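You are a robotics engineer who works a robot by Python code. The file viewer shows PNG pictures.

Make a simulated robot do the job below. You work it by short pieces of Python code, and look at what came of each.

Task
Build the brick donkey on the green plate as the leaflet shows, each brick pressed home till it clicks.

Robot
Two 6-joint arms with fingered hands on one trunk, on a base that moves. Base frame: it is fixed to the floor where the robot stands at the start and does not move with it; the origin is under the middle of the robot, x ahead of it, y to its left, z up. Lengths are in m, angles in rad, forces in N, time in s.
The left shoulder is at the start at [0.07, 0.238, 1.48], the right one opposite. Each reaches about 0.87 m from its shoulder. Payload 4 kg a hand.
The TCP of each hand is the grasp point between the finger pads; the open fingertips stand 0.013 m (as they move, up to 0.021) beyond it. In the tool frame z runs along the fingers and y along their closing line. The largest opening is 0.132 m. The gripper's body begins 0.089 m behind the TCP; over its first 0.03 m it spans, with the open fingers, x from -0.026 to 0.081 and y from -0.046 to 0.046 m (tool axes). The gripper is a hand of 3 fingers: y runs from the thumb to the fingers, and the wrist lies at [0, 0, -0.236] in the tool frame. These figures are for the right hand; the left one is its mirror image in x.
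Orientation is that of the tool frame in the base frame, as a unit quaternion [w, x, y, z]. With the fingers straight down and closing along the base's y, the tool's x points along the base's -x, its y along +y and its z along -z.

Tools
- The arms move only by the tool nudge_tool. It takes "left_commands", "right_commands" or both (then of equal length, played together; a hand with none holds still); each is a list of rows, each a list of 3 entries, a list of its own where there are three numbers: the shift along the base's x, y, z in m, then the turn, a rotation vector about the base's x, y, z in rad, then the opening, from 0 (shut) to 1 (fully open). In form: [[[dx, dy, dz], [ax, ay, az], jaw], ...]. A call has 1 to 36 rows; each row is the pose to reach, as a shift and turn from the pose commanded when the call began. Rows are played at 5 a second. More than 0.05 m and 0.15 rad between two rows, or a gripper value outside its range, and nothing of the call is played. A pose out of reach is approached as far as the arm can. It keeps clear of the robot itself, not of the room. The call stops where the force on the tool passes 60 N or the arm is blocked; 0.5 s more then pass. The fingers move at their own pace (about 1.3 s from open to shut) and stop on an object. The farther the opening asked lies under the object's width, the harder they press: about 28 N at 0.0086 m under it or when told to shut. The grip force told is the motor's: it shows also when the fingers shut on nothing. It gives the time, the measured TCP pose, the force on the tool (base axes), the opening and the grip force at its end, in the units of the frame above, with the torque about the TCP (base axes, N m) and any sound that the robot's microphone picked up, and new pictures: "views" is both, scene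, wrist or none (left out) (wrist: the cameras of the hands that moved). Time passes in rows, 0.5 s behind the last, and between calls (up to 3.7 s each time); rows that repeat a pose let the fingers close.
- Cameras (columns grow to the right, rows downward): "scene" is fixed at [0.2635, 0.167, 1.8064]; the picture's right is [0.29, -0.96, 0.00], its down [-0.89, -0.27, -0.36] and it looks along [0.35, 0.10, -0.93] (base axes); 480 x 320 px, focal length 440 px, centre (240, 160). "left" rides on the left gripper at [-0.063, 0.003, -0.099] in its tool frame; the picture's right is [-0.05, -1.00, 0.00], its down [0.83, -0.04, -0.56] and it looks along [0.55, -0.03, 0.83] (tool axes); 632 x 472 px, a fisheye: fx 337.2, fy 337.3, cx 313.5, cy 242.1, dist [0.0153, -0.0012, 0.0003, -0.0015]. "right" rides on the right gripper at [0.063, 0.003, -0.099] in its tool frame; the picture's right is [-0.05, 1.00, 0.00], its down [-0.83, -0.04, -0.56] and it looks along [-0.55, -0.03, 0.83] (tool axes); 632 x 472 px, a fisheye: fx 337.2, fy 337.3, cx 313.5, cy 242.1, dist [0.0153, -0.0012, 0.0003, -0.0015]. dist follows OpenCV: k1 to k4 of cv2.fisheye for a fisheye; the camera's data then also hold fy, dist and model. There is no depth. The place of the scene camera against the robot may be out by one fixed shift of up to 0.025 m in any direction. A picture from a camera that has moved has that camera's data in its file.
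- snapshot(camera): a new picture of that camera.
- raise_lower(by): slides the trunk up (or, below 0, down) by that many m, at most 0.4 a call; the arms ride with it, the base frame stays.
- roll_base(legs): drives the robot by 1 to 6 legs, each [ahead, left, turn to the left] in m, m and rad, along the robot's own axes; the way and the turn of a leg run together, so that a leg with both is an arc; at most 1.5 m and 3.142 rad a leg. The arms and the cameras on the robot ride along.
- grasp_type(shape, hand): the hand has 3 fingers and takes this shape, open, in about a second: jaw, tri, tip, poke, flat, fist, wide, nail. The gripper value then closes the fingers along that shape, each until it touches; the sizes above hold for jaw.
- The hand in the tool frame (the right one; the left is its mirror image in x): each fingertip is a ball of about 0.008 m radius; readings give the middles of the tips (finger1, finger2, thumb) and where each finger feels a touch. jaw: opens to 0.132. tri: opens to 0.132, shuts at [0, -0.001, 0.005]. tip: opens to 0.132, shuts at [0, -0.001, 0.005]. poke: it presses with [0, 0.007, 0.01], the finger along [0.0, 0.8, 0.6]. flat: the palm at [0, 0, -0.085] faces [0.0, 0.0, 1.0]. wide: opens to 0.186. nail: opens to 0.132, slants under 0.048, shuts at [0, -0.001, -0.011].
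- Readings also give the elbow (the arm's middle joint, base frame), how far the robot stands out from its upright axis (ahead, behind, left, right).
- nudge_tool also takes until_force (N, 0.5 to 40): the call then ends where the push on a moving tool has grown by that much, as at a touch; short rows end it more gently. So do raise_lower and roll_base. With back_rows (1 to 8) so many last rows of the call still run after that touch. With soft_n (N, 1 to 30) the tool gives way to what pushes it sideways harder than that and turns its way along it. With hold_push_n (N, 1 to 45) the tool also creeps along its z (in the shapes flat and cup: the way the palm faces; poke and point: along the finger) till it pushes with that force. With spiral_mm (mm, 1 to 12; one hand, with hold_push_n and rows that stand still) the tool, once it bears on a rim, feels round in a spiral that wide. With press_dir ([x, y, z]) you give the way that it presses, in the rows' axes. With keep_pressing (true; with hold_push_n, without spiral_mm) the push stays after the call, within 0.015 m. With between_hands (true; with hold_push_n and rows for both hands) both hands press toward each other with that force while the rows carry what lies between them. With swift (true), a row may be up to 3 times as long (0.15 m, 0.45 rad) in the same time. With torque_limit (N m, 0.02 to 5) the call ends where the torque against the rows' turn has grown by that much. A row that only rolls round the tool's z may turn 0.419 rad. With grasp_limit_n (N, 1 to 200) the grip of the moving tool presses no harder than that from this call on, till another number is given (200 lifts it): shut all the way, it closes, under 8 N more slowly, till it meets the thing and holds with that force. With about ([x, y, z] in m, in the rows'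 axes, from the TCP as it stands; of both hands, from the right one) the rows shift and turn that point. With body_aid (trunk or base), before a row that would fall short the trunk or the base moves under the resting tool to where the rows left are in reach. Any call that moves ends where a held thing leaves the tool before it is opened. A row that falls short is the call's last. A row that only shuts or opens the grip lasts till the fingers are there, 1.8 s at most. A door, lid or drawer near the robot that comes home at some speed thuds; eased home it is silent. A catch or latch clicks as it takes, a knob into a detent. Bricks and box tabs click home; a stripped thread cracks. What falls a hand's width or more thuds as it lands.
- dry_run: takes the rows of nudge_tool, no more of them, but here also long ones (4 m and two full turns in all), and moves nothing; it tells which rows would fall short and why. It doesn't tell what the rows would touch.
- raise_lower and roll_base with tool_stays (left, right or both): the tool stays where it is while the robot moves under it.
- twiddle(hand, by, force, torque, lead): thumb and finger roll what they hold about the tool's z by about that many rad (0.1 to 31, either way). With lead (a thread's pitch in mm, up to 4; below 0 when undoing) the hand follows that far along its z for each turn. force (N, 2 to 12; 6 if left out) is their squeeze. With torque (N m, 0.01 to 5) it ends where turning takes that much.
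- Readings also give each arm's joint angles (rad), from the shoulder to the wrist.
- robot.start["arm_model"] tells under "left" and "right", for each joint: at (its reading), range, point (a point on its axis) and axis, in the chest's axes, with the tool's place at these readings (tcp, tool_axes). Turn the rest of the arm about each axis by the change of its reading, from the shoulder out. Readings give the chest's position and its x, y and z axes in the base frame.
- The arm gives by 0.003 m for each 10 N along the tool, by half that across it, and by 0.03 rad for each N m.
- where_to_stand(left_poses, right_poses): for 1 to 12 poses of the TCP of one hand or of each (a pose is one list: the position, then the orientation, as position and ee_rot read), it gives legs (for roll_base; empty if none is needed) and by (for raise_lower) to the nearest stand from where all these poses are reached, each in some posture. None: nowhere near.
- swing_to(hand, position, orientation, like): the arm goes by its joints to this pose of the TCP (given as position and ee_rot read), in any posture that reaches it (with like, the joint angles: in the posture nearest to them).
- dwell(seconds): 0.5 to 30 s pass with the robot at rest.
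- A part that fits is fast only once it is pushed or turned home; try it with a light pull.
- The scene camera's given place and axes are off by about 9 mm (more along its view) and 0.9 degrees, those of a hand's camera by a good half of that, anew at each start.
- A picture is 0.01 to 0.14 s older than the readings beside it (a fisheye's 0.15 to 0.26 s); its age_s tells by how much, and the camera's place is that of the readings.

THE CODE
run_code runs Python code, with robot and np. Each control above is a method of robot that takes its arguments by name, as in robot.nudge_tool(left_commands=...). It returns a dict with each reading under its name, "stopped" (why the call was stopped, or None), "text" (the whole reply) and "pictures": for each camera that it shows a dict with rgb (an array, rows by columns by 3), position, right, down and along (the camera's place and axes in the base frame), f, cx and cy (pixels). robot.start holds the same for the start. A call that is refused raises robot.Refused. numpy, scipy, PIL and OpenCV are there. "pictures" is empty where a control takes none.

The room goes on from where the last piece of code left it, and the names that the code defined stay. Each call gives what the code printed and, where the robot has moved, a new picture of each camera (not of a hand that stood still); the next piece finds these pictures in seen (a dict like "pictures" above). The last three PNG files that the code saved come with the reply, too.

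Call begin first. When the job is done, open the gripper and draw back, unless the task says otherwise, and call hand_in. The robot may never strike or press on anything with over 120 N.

Request:
begin()

```text
The code runs in /workdir/runs/start0.
t: 0.0
left_position: [0.3958, 0.3501, 1.0472]
left_ee_rot: [0.001, 0.001, 1.0, -0.002]
left_wrist_force: [-0.6, -0.3, 0.0]
left_ft_torque: [-0.04, 0.0, 0.01]
left_finger_gap: 0.132
left_grip_force: 0.0
left_shape: jaw
left_fingertips: [[-0.0124, 0.0741, 0.0051], [0.012, 0.0743, 0.0057], [-0.0001, -0.0751, 0.0036]]
left_joint angles: [0.009, 0.478, 0.0, 1.97, 0.511, -1.941, 1.763]
left_elbow: [0.1022, 0.385, 1.1947]
right_position: [0.4303, -0.2378, 1.0338]
right_ee_rot: [0.0, 0.001, 1.0, 0.0]
right_wrist_force: [0.3, -0.1, -0.2]
right_ft_torque: [-0.02, -0.01, 0.02]
right_finger_gap: 0.1318
right_grip_force: 0.1
right_shape: jaw
right_fingertips: [[0.0119, 0.0742, 0.0046], [-0.0115, 0.0738, 0.0051], [0.0003, -0.0746, 0.0043]]
right_joint angles: [0.115, 0.033, 0.0, 1.873, 0.044, -1.993, -1.553]
right_elbow: [0.138, -0.2453, 1.1656]
trunk travel left (down, up): [-0.925, 0.015]
robot x, y, heading: [0.0002, 0.0027, 0.005]
stands out: [0.484, 0.236, 0.463, 0.322]
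chest position: [-0.0081, 0.0111, 1.4805]
chest axes: [[1.0, 0.0, 0.0057], [0.0, 1.0, -0.0076], [-0.0057, 0.0076, 1.0]]
at 0 s; pictures: scene, right, left
```

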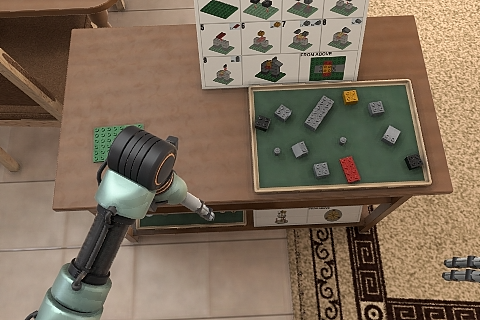

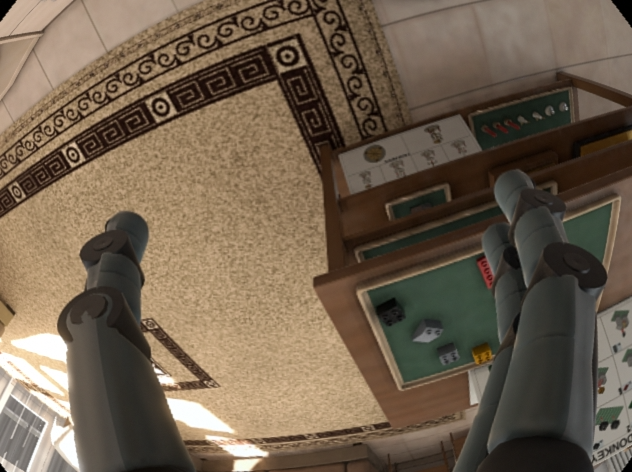

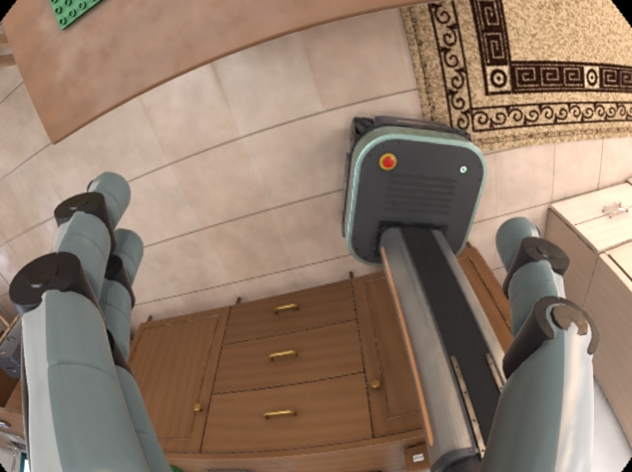

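```python
import numpy as np, cv2, os
from PIL import Image
s=robot.start
for k,v in s.items():
    if k not in('pictures','text'): print(k,v)
for c,p in s['pictures'].items():
    print(c,{k:(v if k!='rgb' else v.shape) for k,v in p.items()})
im=s['pictures']['scene']['rgb']
Image.fromarray(im).resize((1440,960),Image.LANCZOS).save('scene.png')
print(os.getcwd(), os.listdir('.'))
```

```text
stopped None
t 0.0
left_position [0.3958, 0.3501, 1.0472]
left_ee_rot [0.001, 0.001, 1.0, -0.002]
left_wrist_force [-0.6, -0.3, 0.0]
left_ft_torque [-0.04, 0.0, 0.01]
left_finger_gap 0.132
left_grip_force 0.0
left_shape jaw
left_fingertips [[-0.0124, 0.0741, 0.0051], [0.012, 0.0743, 0.0057], [-0.0001, -0.0751, 0.0036]]
left_joint angles [0.009, 0.478, 0.0, 1.97, 0.511, -1.941, 1.763]
left_elbow [0.1022, 0.385, 1.1947]
right_position [0.4303, -0.2378, 1.0338]
right_ee_rot [0.0, 0.001, 1.0, 0.0]
right_wrist_force [0.3, -0.1, -0.2]
right_ft_torque [-0.02, -0.01, 0.02]
right_finger_gap 0.1318
right_grip_force 0.1
right_shape jaw
right_fingertips [[0.0119, 0.0742, 0.0046], [-0.0115, 0.0738, 0.0051], [0.0003, -0.0746, 0.0043]]
right_joint angles [0.115, 0.033, 0.0, 1.873, 0.044, -1.993, -1.553]
right_elbow [0.138, -0.2453, 1.1656]
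trunk travel left (down, up) [-0.925, 0.015]
robot x, y, heading [0.0002, 0.0027, 0.005]
stands out [0.484, 0.236, 0.463, 0.322]
chest position [-0.0081, 0.0111, 1.4805]
chest axes [[1.0, 0.0, 0.0057], [0.0, 1.0, -0.0076], [-0.0057, 0.0076, 1.0]]
arm_model {'left': {'at': [0.00925, 0.47857, 0.0, 1.97117, 0.51121, -1.94028, 1.76261], 'range': [[-1.15192, 2.96706], [-0.40143, 2.56563], [0.0, 0.0], [0.03491, 2.51327], [-2.86234, 2.86234], [-2.00713, 2.00713], [-3.00197, 3.00197]], 'point': [[0.0785, 0.1566, 0.0001], [0.0785, 0.2264, 0.0006], [0.0788, 0.2713, -0.0844], [0.1094, 0.3762, -0.2827], [0.214, 0.3707, -0.2719], [0.4113, 0.3316, -0.1973], [0.4106, 0.3322, -0.2523]], 'axis': [[0.0, -1.0, -0.0076], [1.0, -0.0001, 0.0035], [0.0, 0.0, 0.0], [0.0016, -0.8841, -0.4673], [-0.9197, 0.1822, -0.3478], [-0.1907, -0.9816, -0.0099], [0.012, -0.0124, 0.9999]], 'slides': [False, False, False, False, False, False, False], 'tcp': [0.4084, 0.3345, -0.4336], 'tool_axes': [[-0.9999, -0.0001, 0.012], [0.0001, 0.9999, 0.0124], [-0.012, 0.0124, -0.9999]]}, 'right': {'at': [0.11519, 0.03299, 0.0, 1.87221, 0.04363, -1.99247, -1.55422], 'range': [[-1.15192, 2.96706], [-0.40143, 2.56563], [0.0, 0.0], [0.03491, 2.51327], [-2.86234, 2.86234], [-2.00713, 2.00713], [-3.00197, 3.00197]], 'point': [[0.0784, -0.1791, -0.0025], [0.0784, -0.2489, -0.003], [0.0889, -0.2514, -0.0986], [0.1432, -0.2571, -0.3183], [0.2477, -0.2572, -0.3054], [0.4443, -0.2557, -0.2197], [0.4437, -0.2549, -0.2747]], 'axis': [[0.0, -1.0, -0.0076], [-0.994, 0.0009, -0.1093], [0.0, 0.0, 0.0], [-0.0036, -0.9997, 0.0251], [0.9168, 0.0067, 0.3994], [0.0138, -0.9998, -0.0149], [-0.011, 0.0147, -0.9998]], 'slides': [False, False, False, False, False, False, False], 'tcp': [0.4418, -0.2522, -0.456], 'tool_axes': [[-0.9999, 0.0027, 0.011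], [0.0028, 0.9999, 0.0147], [-0.011, 0.0147, -0.9998]]}}
scene {'position': array([0.2635, 0.167 , 1.8064]), 'right': array([ 0.2885, -0.9575,  0.    ]), 'down': array([-0.8927, -0.269 , -0.3617]), 'along': array([ 0.3463,  0.1043, -0.9323]), 'f': 439.6, 'cx': 240.0, 'cy': 160.0, 'age_s': 0.059, 'rgb': (320, 480, 3)}
right {'position': array([ 0.3679, -0.2341,  1.1319]), 'right': array([ 5.390e-02,  9.985e-01, -5.000e-04]), 'down': array([ 0.8307, -0.0446,  0.5549]), 'along': array([ 0.554 , -0.0303, -0.832 ]), 'f': 337.2, 'cx': 313.5, 'cy': 242.1, 'fy': 337.3, 'dist': array([ 0.0153, -0.0012,  0.0003, -0.0015]), 'model': 'fisheye', 'age_s': 0.225, 'rgb': (472, 632, 3)}
left {'position': array([0.4597, 0.3544, 1.1454]), 'right': array([ 0.0526, -0.9986,  0.0026]), 'down': array([-0.83  , -0.0423,  0.5562]), 'along': array([-0.5553, -0.0314, -0.8311]), 'f': 337.2, 'cx': 313.5, 'cy': 242.1, 'fy': 337.3, 'dist': array([ 0.0153, -0.0012,  0.0003, -0.0015]), 'model': 'fisheye', 'age_s': 0.237, 'rgb': (472, 632, 3)}
/workdir/runs/start0 ['now.json', '.link', '.new', '.mark', 'scene.png', '.shown', 'printed.txt', 'pics']
at 0 s; pictures: scene.png
```

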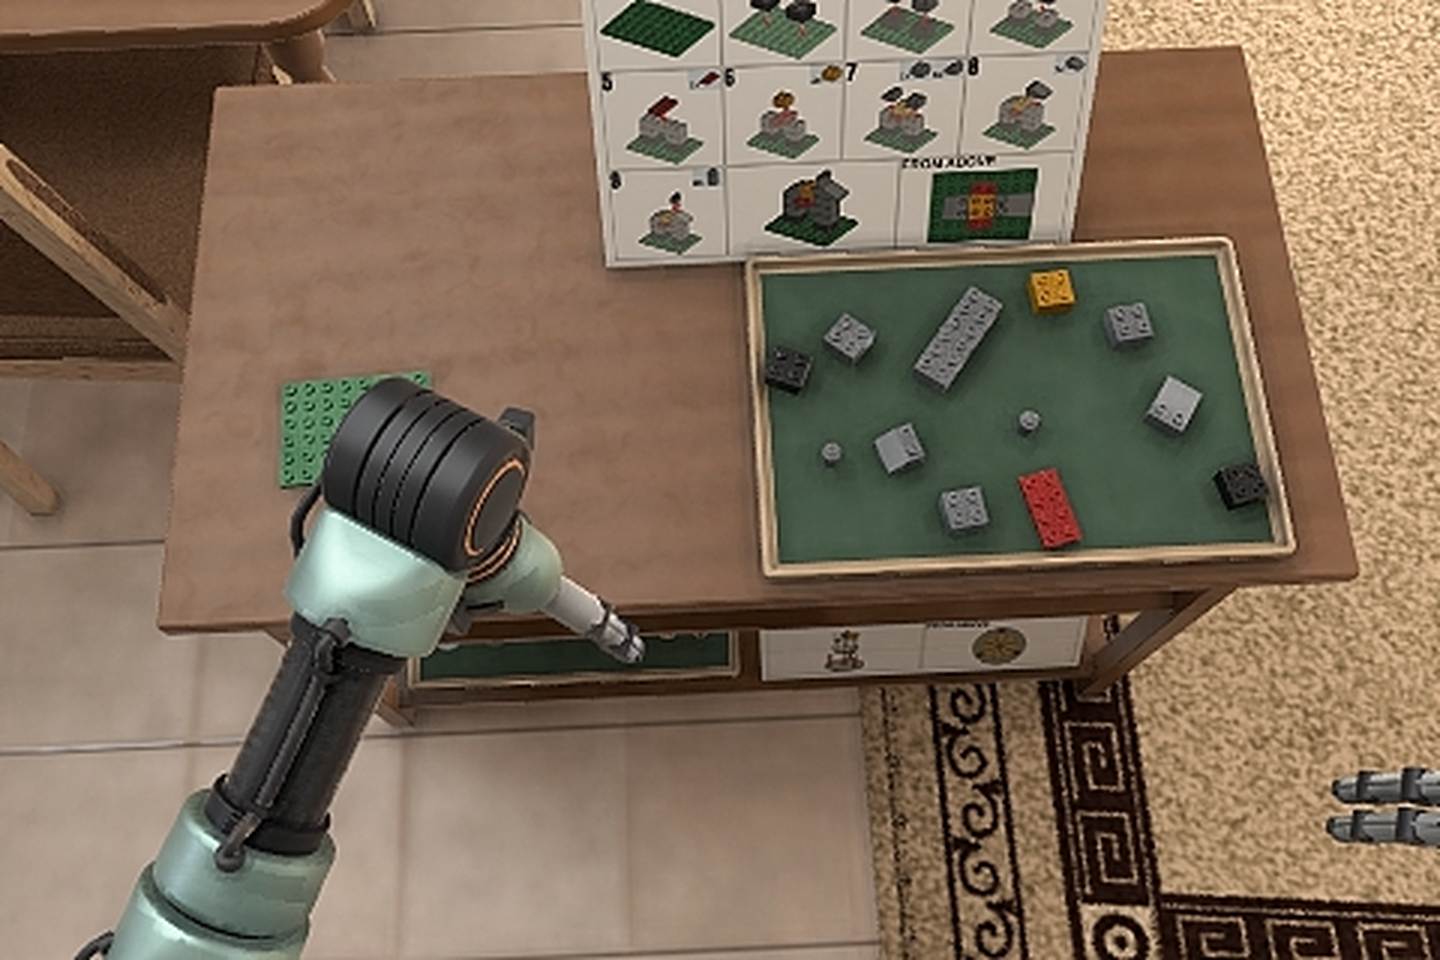

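```python
helpers = r'''
import numpy as np, cv2, pickle
from PIL import Image, ImageDraw
from scipy.spatial.transform import Rotation as Rot
def camR(p): return np.stack([p['right'],p['down'],p['along']],1)
def ray(p,u,v):
    x=(u-p['cx'])/p['f']; y=(v-p['cy'])/p.get('fy',p['f'])
    if p.get('model')=='fisheye':
        td=np.hypot(x,y); k=p['dist']; t=td
        for _ in range(10):
            t=td/(1+k[0]*t**2+k[1]*t**4+k[2]*t**6+k[3]*t**8)
        d=np.array([np.sin(t)*x/max(td,1e-9),np.sin(t)*y/max(td,1e-9),np.cos(t)])
    else:
        d=np.array([x,y,1.]); d/=np.linalg.norm(d)
    return camR(p)@d
def proj(p,X):
    X=np.asarray(X,float); c=(X-p['position'])@camR(p)
    if p.get('model')=='fisheye':
        r=np.hypot(c[...,0],c[...,1]); t=np.arctan2(r,c[...,2]); k=p['dist']
        td=t*(1+k[0]*t**2+k[1]*t**4+k[2]*t**6+k[3]*t**8); r=np.maximum(r,1e-9)
        return np.stack([p['cx']+p['f']*td*c[...,0]/r,p['cy']+p['fy']*td*c[...,1]/r],-1)
    return np.stack([p['cx']+p['f']*c[...,0]/c[...,2],p['cy']+p['f']*c[...,1]/c[...,2]],-1)
def onz(p,u,v,z):
    d=ray(p,u,v); return p['position']+d*(z-p['position'][2])/d[2]
def tri(obs):
    A=np.zeros((3,3));b=np.zeros(3)
    for p,u,v in obs:
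        d=ray(p,u,v);M=np.eye(3)-np.outer(d,d);A+=M;b+=M@p['position']
    X=np.linalg.solve(A,b)
    return X,[np.round(proj(p,X)-[u,v],1) for p,u,v in obs]
def q2R(q): return Rot.from_quat([q[1],q[2],q[3],q[0]]).as_matrix()
def R2q(R):
    q=Rot.from_matrix(R).as_quat(); return [q[3],q[0],q[1],q[2]]
def save(a,name,sc=1):
    im=Image.fromarray(a)
    if sc!=1: im=im.resize((int(im.width*sc),int(im.height*sc)),Image.LANCZOS)
    im.save(name)
def crop(p,box,name,sc=4):
    save(np.ascontiguousarray(p['rgb'][box[1]:box[3],box[0]:box[2]]),name,sc)
def planeview(p,o,ex,ey,w,h,res):
    us=(np.arange(int(w/res))+.5)*res-w/2; vs=(np.arange(int(h/res))+.5)*res-h/2
    U,V=np.meshgrid(us,vs); X=np.array(o)+U[...,None]*np.array(ex)+V[...,None]*np.array(ey)
    m=proj(p,X).astype(np.float32)
    return cv2.remap(p['rgb'],m[...,0],m[...,1],cv2.INTER_CUBIC)
def pinview(p,u,v,f,w,h,up=(0,0,1)):
    d=ray(p,u,v); ex=np.cross(d,up); ex/=np.linalg.norm(ex); ey=np.cross(d,ex)
    return planeview(p,p['position']+d,ex,ey,w/f,h/f,1/f)
'''
open('helpers.py','w').write(helpers); exec(helpers)
P=s['pictures']
for nm,a,b in [('black',(1241/3,483/3),(389,311)),('yellow',(1052/3,289/3),(483,353)),('grey',(1129/3,321/3),(448,353)),('tablecorner',(1357/3,573/3),(314,279))]:
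    print(nm,tri([(P['scene'],*a),(P['right'],*b)]))
for nm,a,b in [('platecorner',(281/3,486/3),(63,29)),('tablecorner',(159/3,628/3),(53,143))]:
    print(nm,tri([(P['scene'],*a),(P['left'],*b)]))
```

```text
black (array([ 0.77427894, -0.13681865,  0.74988827]), [array([-3.2,  2.1]), array([-3.3,  4.6])])
yellow (array([0.89311819, 0.06031987, 0.77631259]), [array([-3.8,  3.1]), array([-3.5,  5.4])])
grey (array([ 0.88878015, -0.0125899 ,  0.76665861]), [array([-3.6,  2.6]), array([-3.4,  4.9])])
tablecorner (array([ 0.74510159, -0.2609777 ,  0.69468908]), [array([-4.1,  2.1]), array([-4.2,  5.2])])
platecorner (array([0.50099   , 0.58467135, 0.87064352]), [array([0.4, 4.2]), array([-5.5, -7.5])])
tablecorner (array([0.38070603, 0.63468969, 0.85272321]), [array([1. , 2.1]), array([-3.8, -2.1])])
at 0 s; pictures: none, as the robot has not moved
```

```python
for nm,a in dict(tFL=(159,628),tFR=(1357,573),tBR=(1241,47),tBL=(215,88),plFL=(281,486),plBL=(281,381),plBR=(431,372),trFL=(765,576),trFR=(1295,552),trBL=(748,258),trBR=(1230,238),lfL=(606,267),lfR=(1073,245)).items():
    print(nm,np.round(onz(P['scene'],a[0]/3,a[1]/3,0.8),3))
kin = r'''
AM=robot.start['arm_model']
def fk(side,q):
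    m=AM[side]; R=np.eye(3); t=np.zeros(3); pts=[]
    for i in range(7):
        a=np.array(m['axis'][i]); p=np.array(m['point'][i])
        pts.append(R@p+t)
        if np.linalg.norm(a)<.5: continue
        Ri=Rot.from_rotvec(a/np.linalg.norm(a)*(q[i]-m['at'][i])).as_matrix()
        t=R@(p-Ri@p)+t; R=R@Ri
    return R@np.array(m['tcp'])+t, R@np.array(m['tool_axes']).T, pts
from scipy.optimize import least_squares
def ik(side,pos,R,q0=None):
    m=AM[side]; idx=[0,1,3,4,5,6]; q0=np.array(m['at'] if q0 is None else q0,float)
    lo=np.array([m['range'][i][0] for i in idx]); hi=np.array([m['range'][i][1] for i in idx])
    def f(x):
        q=q0.copy(); q[idx]=x; p,Rr,_=fk(side,q)
        return np.r_[p-pos,0.2*Rot.from_matrix(Rr@R.T).as_rotvec()]
    r=least_squares(f,np.clip(q0[idx],lo+1e-3,hi-1e-3),bounds=(lo,hi))
    q=q0.copy(); q[idx]=r.x
    return q,np.linalg.norm(r.fun)
'''
exec(kin)
for sd in ('left','right'):
    p,R,pts=fk(sd,s[sd+'_joint angles'])
    C=np.array(s['chest axes']).T
    print(C@p+s['chest position'],s[sd+'_position'])
```

```text
tFL [0.391 0.665 0.8  ]
tFR [ 0.708 -0.229  0.8  ]
tBR [ 1.195 -0.063  0.8  ]
tBL [0.875 0.839 0.8  ]
plFL [0.529 0.622 0.8  ]
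plBL [0.616 0.66  0.8  ]
plBR [0.661 0.542 0.8  ]
trFL [0.569 0.222 0.8  ]
trFR [ 0.711 -0.18   0.8  ]
trBL [0.844 0.316 0.8  ]
trBR [ 0.986 -0.085  0.8  ]
lfL [0.8   0.432 0.8  ]
lfR [0.939 0.046 0.8  ]
[0.40237366 0.3422944  1.04623335] [0.3958, 0.3501, 1.0472]
[ 0.43619445 -0.24448528  1.02910309] [0.4303, -0.2378, 1.0338]
at 0 s; pictures: none, as the robot has not moved
```

```python
r=robot.roll_base(legs=[[0,0,0.336],[0.12,0,0]])
print(r['text'])
```

```text
t: 2.9
left_position: [0.3702, 0.5014, 1.0455]
left_ee_rot: [0.0, -0.17, 0.985, -0.003]
left_wrist_force: [0.1, -0.8, 0.2]
left_ft_torque: [0.02, -0.01, -0.01]
left_finger_gap: 0.132
left_grip_force: 0.1
left_shape: jaw
left_fingertips: [[-0.0124, 0.0741, 0.0051], [0.012, 0.0743, 0.0057], [-0.0001, -0.0751, 0.0036]]
left_joint angles: [0.009, 0.478, 0.0, 1.976, 0.513, -1.941, 1.766]
left_elbow: [0.0815, 0.4371, 1.1953]
right_position: [0.5979, -0.0417, 1.0333]
right_ee_rot: [0.0, -0.167, 0.986, -0.001]
right_wrist_force: [0.0, 0.1, -0.8]
right_ft_torque: [-0.02, -0.02, 0.01]
right_finger_gap: 0.1318
right_grip_force: 0.0
right_shape: jaw
right_fingertips: [[0.0119, 0.0742, 0.0046], [-0.0115, 0.0738, 0.0051], [0.0003, -0.0746, 0.0043]]
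right_joint angles: [0.113, 0.033, 0.0, 1.876, 0.044, -1.993, -1.553]
right_elbow: [0.3229, -0.1493, 1.1652]
trunk travel left (down, up): [-0.925, 0.015]
robot x, y, heading: [0.1116, 0.0407, 0.335]
stands out: [0.485, 0.267, 0.463, 0.323]
chest position: [0.1029, 0.0475, 1.4804]
chest axes: [[0.9427, 0.3335, 0.0038], [-0.3335, 0.9427, -0.0076], [-0.0061, 0.0059, 1.0]]
at 3 s; pictures: scene, right, left
```

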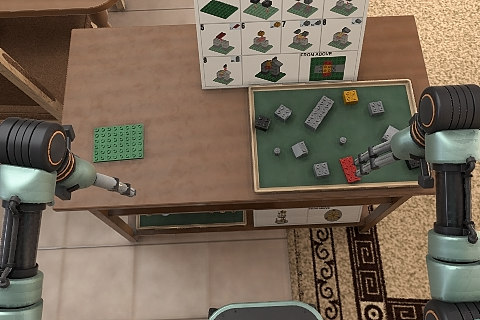

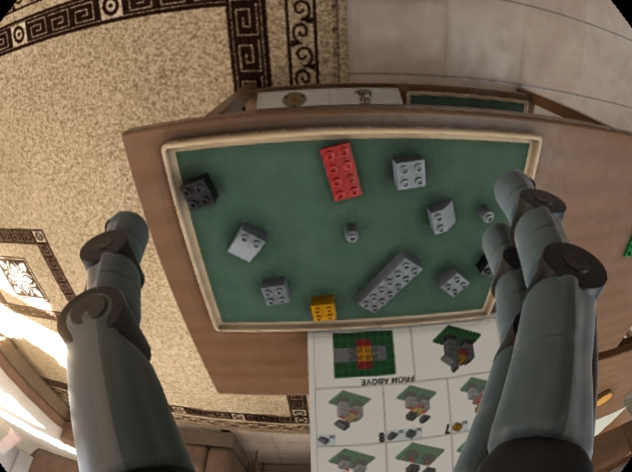

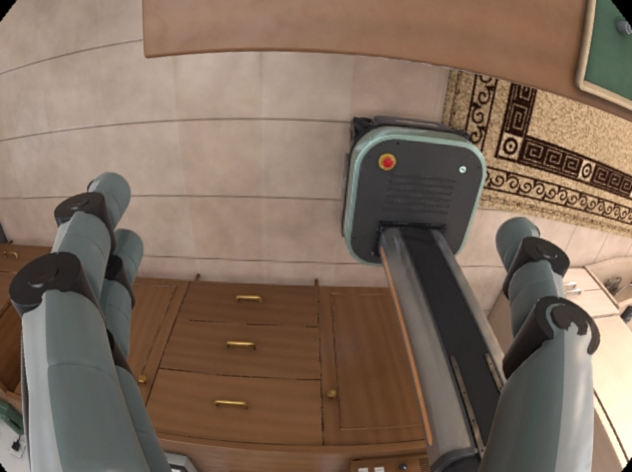

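```python
P1=dict(seen)
print(P1['scene']['position'],P1['right']['position'])
for nm,a,b,c in [('black',(1241/3,483/3),(389,311),(198,191)),('yellow',(1052/3,289/3),(483,353),(323,310)),('grey',(1129/3,321/3),(448,353),(275,293)),('tablecorner',(1357/3,573/3),(314,279),(123,132))]:
    print(nm,tri([(P['right'],*b),(P1['right'],*c)]), tri([(P['scene'],*a),(P1['right'],*c)]))
print(tri([(P['left'],53,143),(P1['left'],145,57)]))
for nm,a,c in [('lfR',(1073/3,245/3),(307,333)),]:
    print(nm,tri([(P['scene'],*a),(P1['right'],*c)]))
save(P1['right']['rgb'][::-1,::-1].copy(),'r.png',2)
```

```text
[0.2635 0.167  1.8064] [ 0.5371 -0.0584  1.1325]
black (array([ 0.72642858, -0.14285231,  0.787333  ]), [array([-0.5,  0.7]), array([ 0.8, -0.7])]) (array([ 0.9800978 , -0.25988654,  0.33815034]), [array([-1.6,  0.7]), array([-1.9,  1.1])])
yellow (array([0.86497665, 0.05312388, 0.78680961]), [array([-0.9,  1.3]), array([ 1.5, -1.4])]) (array([0.90545242, 0.05662334, 0.7600471 ]), [array([-2.9,  2.6]), array([-4.5,  4.5])])
grey (array([ 0.85533988, -0.01997629,  0.78314672]), [array([-0.9,  1.4]), array([ 1.6, -1.5])]) (array([ 0.91279744, -0.0208054 ,  0.7332248 ]), [array([-2.5,  1.6]), array([-3.8,  2.9])])
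tablecorner (array([ 0.67888216, -0.25281948,  0.76647121]), [array([-1.7,  2.8]), array([ 3. , -2.6])]) (array([ 0.62351229, -0.16212971,  0.95465606]), [array([-4.1,  6.4]), array([-10.9,  21.9])])
(array([0.35786833, 0.69381437, 0.78400528]), [array([0.3, 0.5]), array([-0.1, -0.6])])
lfR (array([0.95714941, 0.04671022, 0.76390535]), [array([-2.1,  1.5]), array([-3.2,  2.5])])
at 3 s; pictures: r.png
```

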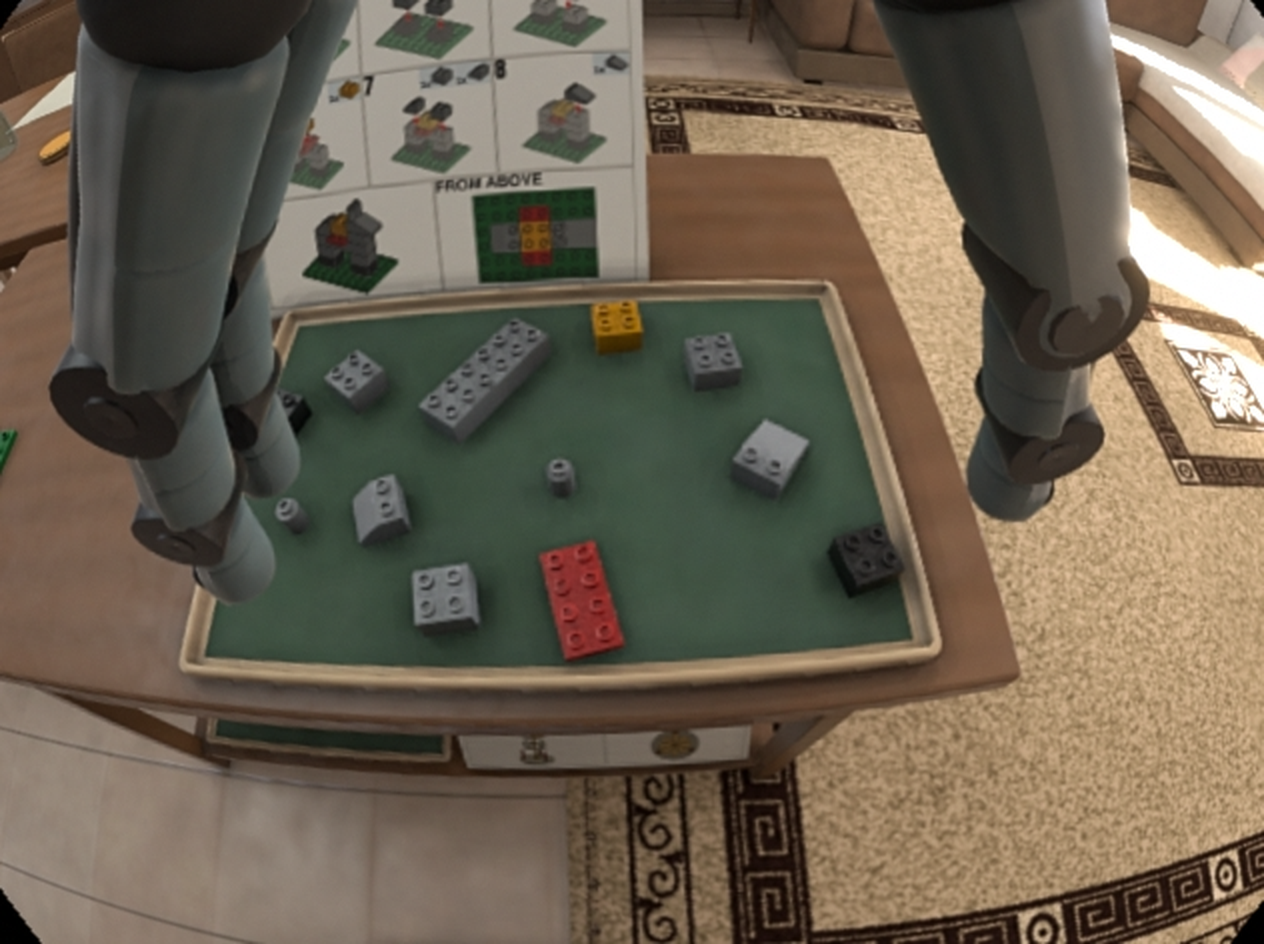

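```python
mv = r'''
TH=0.335
RT=Rot.from_rotvec([0,0,TH]).as_matrix()
def W(u,v,z): return RT@np.array([u,v,z])
def Tt(X): return np.asarray(X)@RT
R0=np.diag([-1.,1,-1])
def Rdown(yaw=0,pitch=0,roll=0):
    # yaw about z (table frame), pitch>0 tilts fingers forward (table u), roll>0 tilts fingers to the left
    return RT@Rot.from_rotvec([0,-pitch,0]).as_matrix()@Rot.from_rotvec([roll,0,0]).as_matrix()@Rot.from_rotvec([0,0,yaw]).as_matrix()@R0
ST={'r':None}; JAW={'left':1.0,'right':1.0}
def upd(r):
    if 'left_position' in r: ST['r']=r
    return r
def pose(side):
    r=ST['r']; return np.array(r[side+'_position']),q2R(r[side+'_ee_rot'])
def brief(r,side):
    p,R=np.array(r[side+'_position']),q2R(r[side+'_ee_rot'])
    ex=[l for l in r['text'].split('\n') if not any(l.startswith(k) for k in ('left_','right_','t:','trunk travel','robot x','stands out','chest '))]
    print(side,'T',np.round(Tt(p),4),'rot',np.round(np.degrees(Rot.from_matrix(RT.T@R@R0.T).as_rotvec()),1),'F',np.round(Tt(r[side+'_wrist_force']),1),'gap',r[side+'_finger_gap'],'grip',r[side+'_grip_force'],'stop',r['stopped'],ex)
def mkrows(side,pos,R,jaw,step,astep,rv=None):
    p,Rc=pose(side)
    d=np.zeros(3) if pos is None else np.array(pos)-p
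    if rv is None: rv=np.zeros(3) if R is None else Rot.from_matrix(R@Rc.T).as_rotvec()
    n=int(max(1,np.ceil(np.linalg.norm(d)/step),np.ceil(np.linalg.norm(rv)/astep)))
    return [[list(map(float,d*i/n)),list(map(float,rv*i/n)),float(jaw)] for i in range(1,n+1)]
def goto(side,pos=None,R=None,jaw=None,step=0.03,astep=0.12,hold=1,check=True,rv=None,quiet=False,**kw):
    if jaw is None: jaw=JAW[side]
    rows=mkrows(side,pos,R,jaw,step,astep,rv)
    rows+= [rows[-1]]*hold
    assert len(rows)<=36,len(rows)
    if check:
        d=robot.dry_run(**{side+'_commands':rows})
        if 'short' in d['text'] and not d['text'].lower().startswith(('no row','all')):
            print('DRY:',d['text'])
            if check!='warn': raise RuntimeError('dry run')
    r=upd(robot.nudge_tool(**{side+'_commands':rows},**kw)); JAW[side]=jaw
    if not quiet: brief(r,side)
    return r
def snap(c):
    return robot.snapshot(camera=c)['pictures'][c]
'''
exec(mv); upd(r)
print(Tt(pose('right')[0]))
rows=mkrows('right',W(0.70,-0.12,1.0),Rdown(0,0.5),1,0.03,0.12)
d=robot.dry_run(right_commands=rows); print(d)
```

```text
[ 0.55095325 -0.235953    1.0333    ]
{'stopped': None, 'text': "right hand would fall short: row 4, 5, 6, 7 (row 4: the arm would meet the robot's body; short by 0.012 m and 0.035 rad; no clear posture reaches the last pose from here; it does with the base 0.071 m ahead and 0.071 to the left; it does with the tool turned by [0.087, 0.227, 0.087] rad about the base axes; with body_aid the robot looks for a place from which the rows are in reach)\nright fingertips at the last pose, as now bent (base frame): [[0.668, 0.184, 0.989], [0.688, 0.19, 1.001], [0.727, 0.046, 0.996]]", 'right hand would fall short': "row 4, 5, 6, 7 (row 4: the arm would meet the robot's body; short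 by 0.012 m and 0.035 rad; no clear posture reaches the last pose from here; it does with the base 0.071 m ahead and 0.071 to the left; it does with the tool turned by [0.087, 0.227, 0.087] rad about the base axes; with body_aid the robot looks for a place from which the rows are in reach)", 'right fingertips at the last pose, as now bent (base frame)': [[0.668, 0.184, 0.989], [0.688, 0.19, 1.001], [0.727, 0.046, 0.996]], 'pictures': {}}
at 3 s; pictures: scene
```

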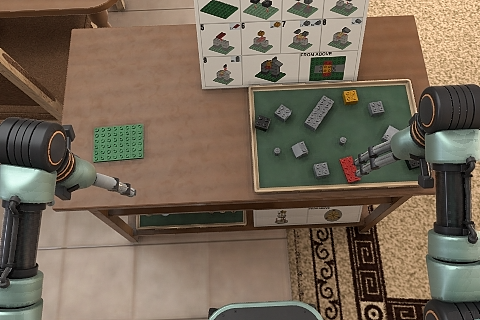

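```python
r=upd(robot.roll_base(legs=[[0.06,0.15,0]])); print(r['robot x, y, heading'], Tt(pose('right')[0]))
def dry(side,pos,R,jaw=1):
    rows=mkrows(side,pos,R,jaw,0.03,0.12); return robot.dry_run(**{side+'_commands':rows})['text']
print(dry('right',W(0.70,-0.085,1.0),Rdown(0,0.45)))
```

```text
[0.1181, 0.197, 0.345] [ 0.61024196 -0.08389229  1.0321    ]
every row is in reach
right fingertips at the last pose, as now bent (base frame): [[0.655, 0.215, 0.991], [0.676, 0.222, 1.001], [0.715, 0.078, 0.997]]
at 5 s; pictures: scene, right, left
```

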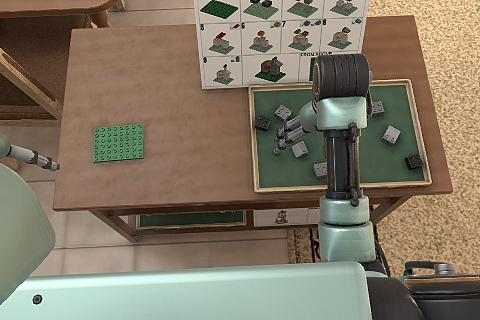

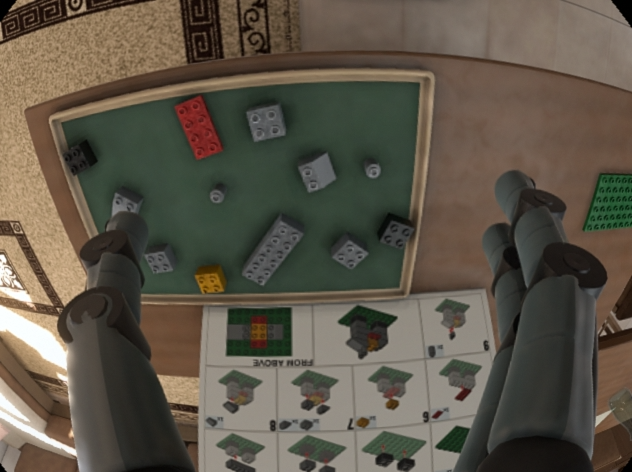

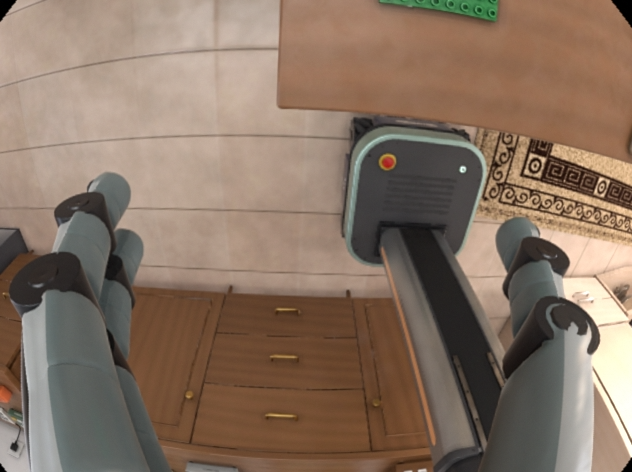

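```python
P2=dict(seen)
mv=mv.replace("if 'short' in d['text'] and not d['text'].lower().startswith(('no row','all')):","if not d['text'].startswith('every row is in reach'):")
_st,_j=ST,JAW; exec(mv); ST,JAW=_st,_j
r=goto('right',W(0.72,-0.085,0.98),Rdown(0,0.45),hold=3)
L1=snap('right')
save(L1['rgb'][::-1,::-1].copy(),'r.png',2)
```

```text
right T [ 0.7159 -0.0848  0.9807] rot [  0.2 -25.7   0.2] F [-0.4  0.1 -0.2] gap 0.1318 grip 0.0 stop None ["right joints allow a turn about the tool's z of: [4.538, -1.396]"]
at 7 s; pictures: scene, right, r.png
```

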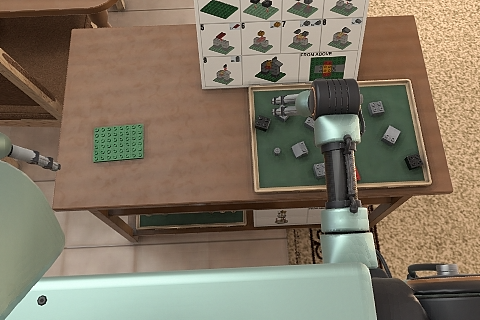

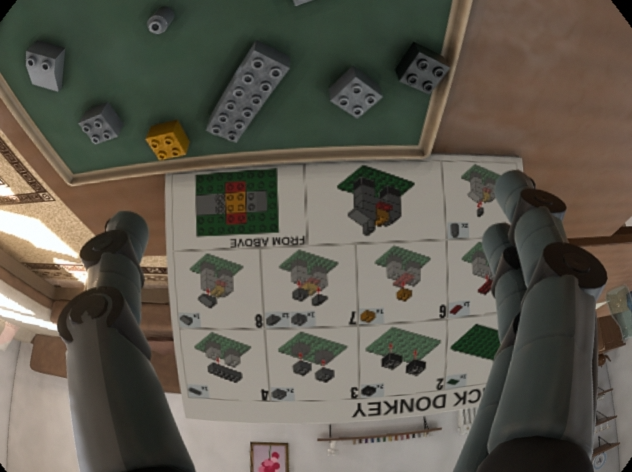

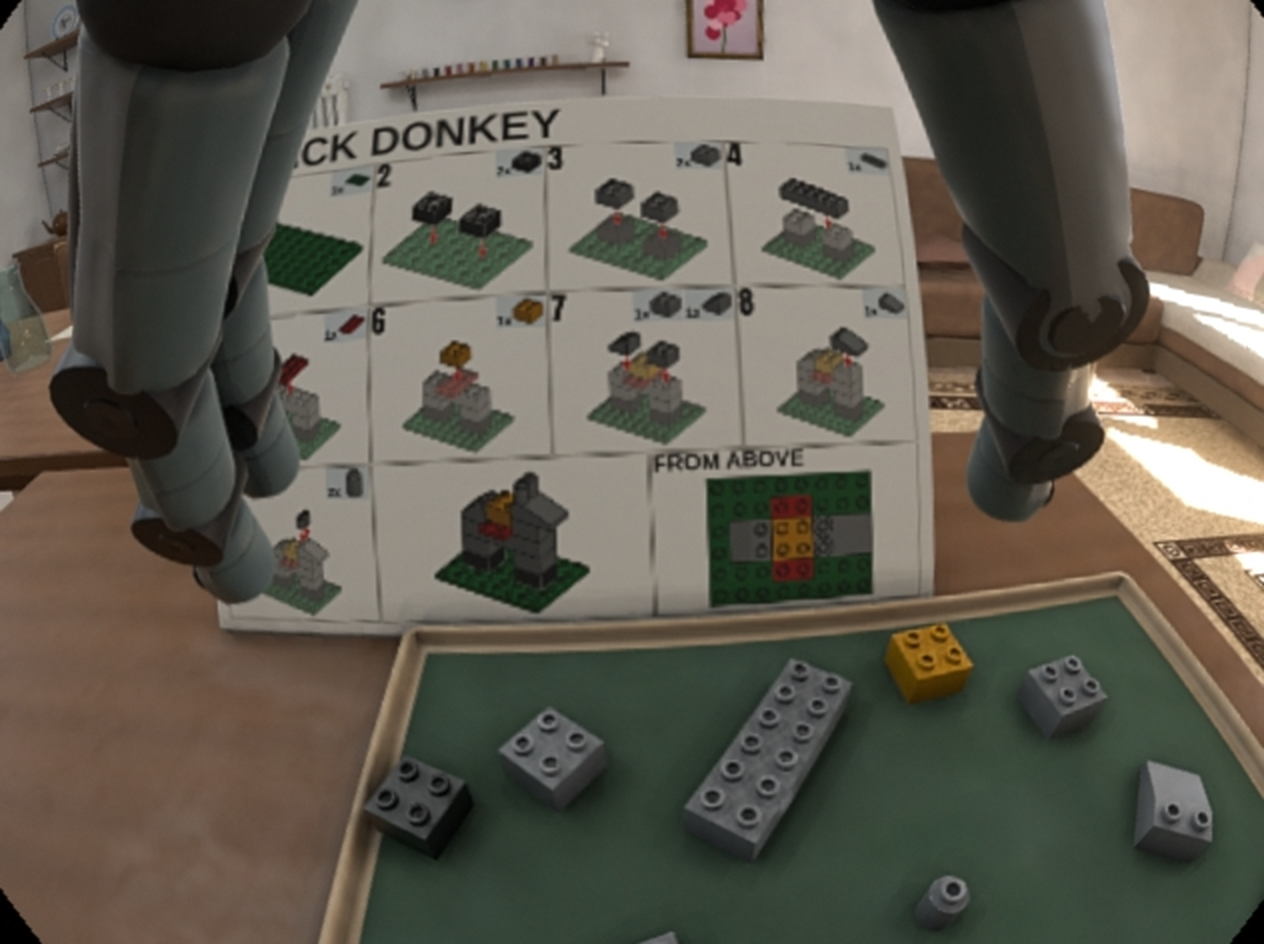

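```python
def fl(u,v): return (631.5-u/2, 471.5-v/2)
pts={}
for nm,a,b in [('topviewTL',fl(707,479),(291,356)),('topviewBR',fl(873,592),(227,308)),('topviewTR',fl(871,471),(226,355)),('c78',fl(737,287),(276,430)),('c67',fl(550,296),(360,428))]:
    X,e=tri([(L1,*a),(P2['right'],*b)]); pts[nm]=X; print(nm,np.round(Tt(X),3),e)
print(Tt(L1['position']))
```

```text
topviewTL [ 0.924 -0.132  0.846] [array([ 0.3, -0.2]), array([-0.2,  0.2])]
topviewBR [ 0.878 -0.222  0.796] [array([-0.4, -0.2]), array([0.3, 0.2])]
topviewTR [ 0.908 -0.219  0.857] [array([0.4, 0.3]), array([-0.3, -0.2])]
c78 [ 0.961 -0.151  0.942] [array([ 0.6, -0.2]), array([-0.5,  0.2])]
c67 [ 0.974 -0.046  0.936] [array([ 4.5, -0.9]), array([-3.7,  0.9])]
[ 0.61695985 -0.08527795  1.0425    ]
at 7 s; pictures: none, as the robot has not moved
```

```python
for nm,a,b,c in [('topviewTL',fl(707,479),(291,356),fl(473,192)),('topviewBR',fl(873,592),(227,308),fl(599,276)),('topviewTR',fl(871,471),(226,355),fl(596,187)),('c78',fl(737,287),(276,430),fl(492,60))]:
    X,e=tri([(L1,*a),(P2['right'],*b),(P1['right'],*c)]); pts[nm]=X; print(nm,np.round(Tt(X),3),e)
    print('   ',np.round(Tt(tri([(P2['right'],*b),(P1['right'],*c)])[0]),3))
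```

```text
topviewTL [ 0.922 -0.131  0.849] [array([0.3, 1. ]), array([-0.3,  0.9]), array([ 0.1, -1.5])]
    [ 0.921 -0.131  0.85 ]
topviewBR [ 0.883 -0.224  0.792] [array([-0.3,  0.2]), array([0. , 0.6]), array([ 0.2, -0.7])]
    [ 0.881 -0.224  0.793]
topviewTR [ 0.92  -0.224  0.849] [array([0.7, 0.2]), array([-0.8,  0.6]), array([ 0.2, -0.7])]
    [ 0.922 -0.224  0.847]
c78 [ 0.968 -0.152  0.939] [array([ 0.6, -0.8]), array([-0.7,  0.5]), array([0.2, 0.1])]
    [ 0.971 -0.152  0.937]
at 7 s; pictures: none, as the robot has not moved
```

```python
def leafpose(v,z,dist=0.175,pitch=0.45):
    c=np.array([0.921+0.56*(z-0.849),v,z])+dist*np.array([-0.872,0,0.489])
    R=Rdown(0,pitch); return RT@c-R@np.array([0.063,0.003,-0.099]),R
def leafview(p,v,z,w,h,res):
    o=W(0.921+0.56*(z-0.849),v,z)
    return planeview(p,o,W(0,-1,0),W(-0.489,0,-0.872),w,h,res)
LV={}
for v,z in [(-0.15,0.95),(-0.15,0.85)]:
    goto('right',*leafpose(v,z),hold=3,step=0.02)
    LV[(v,z)]=snap('right')
save(leafview(LV[(-0.15,0.95)],-0.15,0.94,0.22,0.19,0.00018),'a.png')
save(leafview(LV[(-0.15,0.85)],-0.15,0.86,0.22,0.19,0.00018),'b.png')
```

```text
DRY: right hand would fall short: row 11, 12, 13, 14 (row 11: the arm is stretched; short by 0.013 m and 0.0 rad; the last pose is in reach with the trunk moved by -0.05 m; with body_aid the robot looks for a place from which the rows are in reach)
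right fingertips at the last pose, as now bent (base frame): [[0.894, 0.226, 0.964], [0.915, 0.233, 0.974], [0.953, 0.088, 0.97]]
Traceback (most recent call last):
  File "code11", line 10, in <module>
    goto('right',*leafpose(v,z),hold=3,step=0.02)
    ~~~~^^^^^^^^^^^^^^^^^^^^^^^^^^^^^^^^^^^^^^^^^
RuntimeError: dry run
at 7 s; pictures: scene
```

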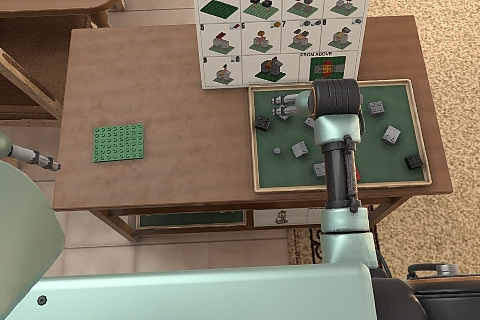

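```python
r=upd(robot.raise_lower(by=-0.12,tool_stays='right')); brief(r,'right'); brief(r,'left')
for v,z in [(-0.15,0.95),(-0.15,0.85)]:
    goto('right',*leafpose(v,z),hold=3,step=0.02)
    LV[(v,z)]=snap('right')
save(leafview(LV[(-0.15,0.95)],-0.15,0.94,0.22,0.19,0.00018),'a.png')
save(leafview(LV[(-0.15,0.85)],-0.15,0.86,0.22,0.19,0.00018),'b.png')
```

```text
right T [ 0.7169 -0.0876  0.9814] rot [  0.3 -25.8   0.2] F [-0.1 -0.3  0.3] gap 0.1318 grip 0.1 stop None []
left T [0.5726 0.4994 0.9253] rot [-0.2  0.   0.4] F [ 0.1 -0.   0. ] gap 0.132 grip 0.0 stop None []
right T [ 0.9238 -0.154   0.9716] rot [ -0.3 -26.   -0.1] F [-0.3  0.4  0.3] gap 0.1318 grip 0.1 stop None ["right joints allow a turn about the tool's z of: [4.538, -1.222]"]
right T [ 0.8693 -0.1523  0.876 ] rot [ -0.1 -25.8  -0.1] F [-0.1  1.   0. ] gap 0.1318 grip 0.0 stop None ["right joints allow a turn about the tool's z of: [4.538, -1.222]"]
at 15 s; pictures: scene, right, left, a.png, b.png
```

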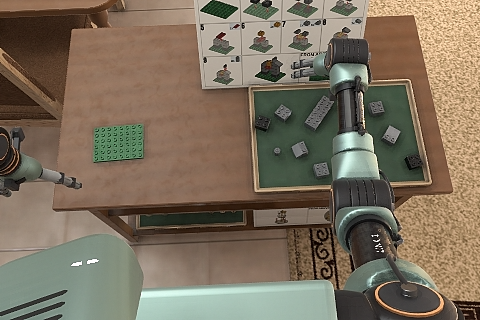

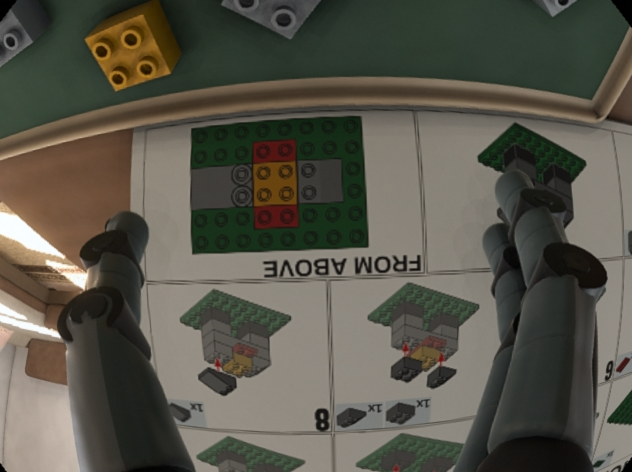

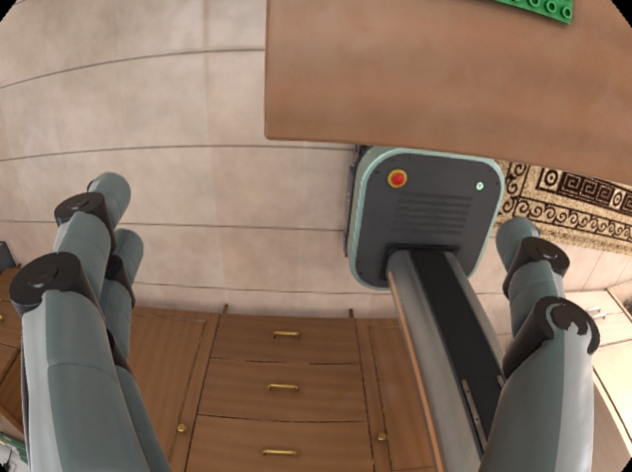

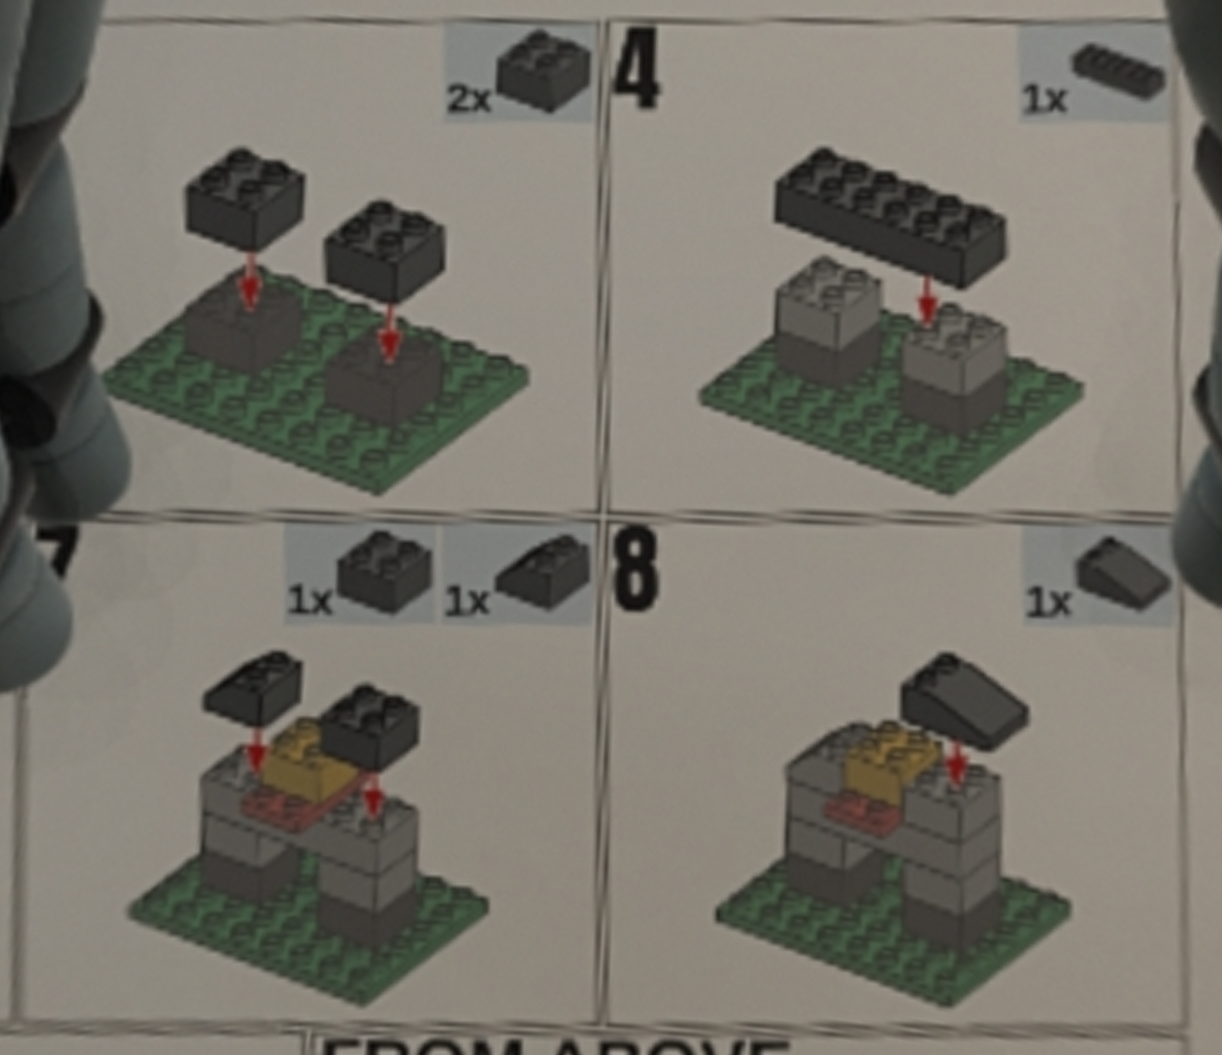

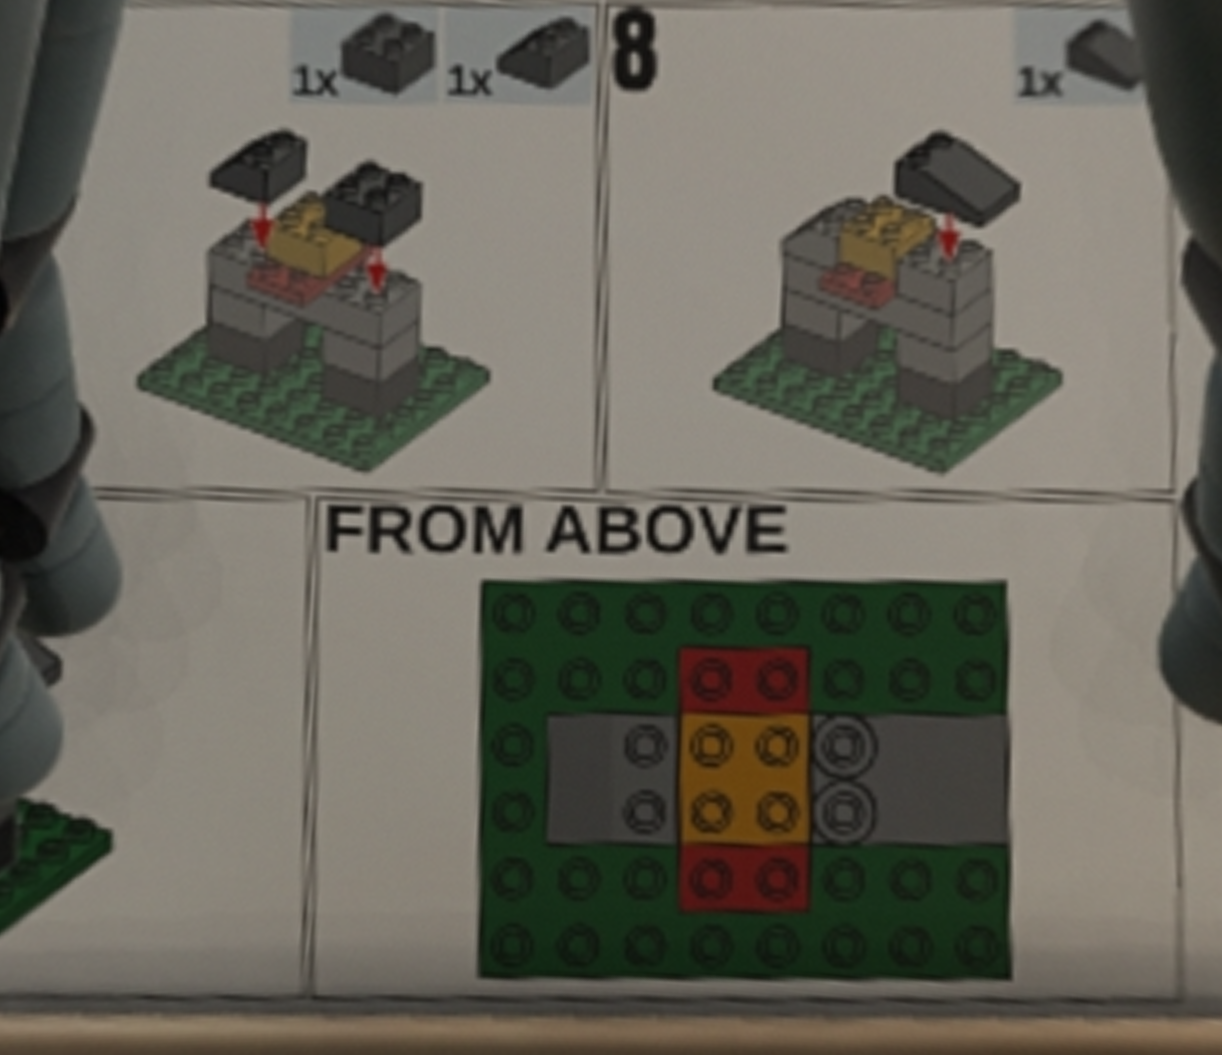

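```python
goto('right',*leafpose(-0.11,0.90,0.22),hold=1,step=0.02)
r=upd(robot.roll_base(legs=[[0.0,0.15,0]])); print(r['robot x, y, heading'], Tt(pose('right')[0]))
for v,z in [(0.04,0.95),(0.03,0.85)]:
    goto('right',*leafpose(v,z),hold=3,step=0.02)
    LV[(v,z)]=snap('right')
save(leafview(LV[(0.04,0.95)],0.04,0.95,0.22,0.21,0.00018),'a.png')
save(leafview(LV[(0.03,0.85)],0.03,0.86,0.22,0.19,0.00018),'b.png')
```

```text
right T [ 0.8573 -0.1119  0.9437] rot [ -0.3 -25.7  -0.1] F [-0.4 -0.6  0.4] gap 0.1318 grip 0.1 stop None ["right joints allow a turn about the tool's z of: [4.538, -1.396]"]
[0.07, 0.338, 0.339] [0.85647133 0.03729167 0.9452    ]
right T [0.9228 0.0332 0.9728] rot [  0.1 -25.7   0.1] F [ 1.3 -0.8  0.7] gap 0.1318 grip 0.0 stop None ["right joints allow a turn about the tool's z of: [4.538, -1.396]"]
right T [0.8709 0.0293 0.8718] rot [ -0.  -25.7   0.1] F [0.6 0.1 0.3] gap 0.1318 grip 0.1 stop None ["right joints allow a turn about the tool's z of: [4.538, -1.396]"]
at 21 s; pictures: scene, right, left, a.png, b.png
```

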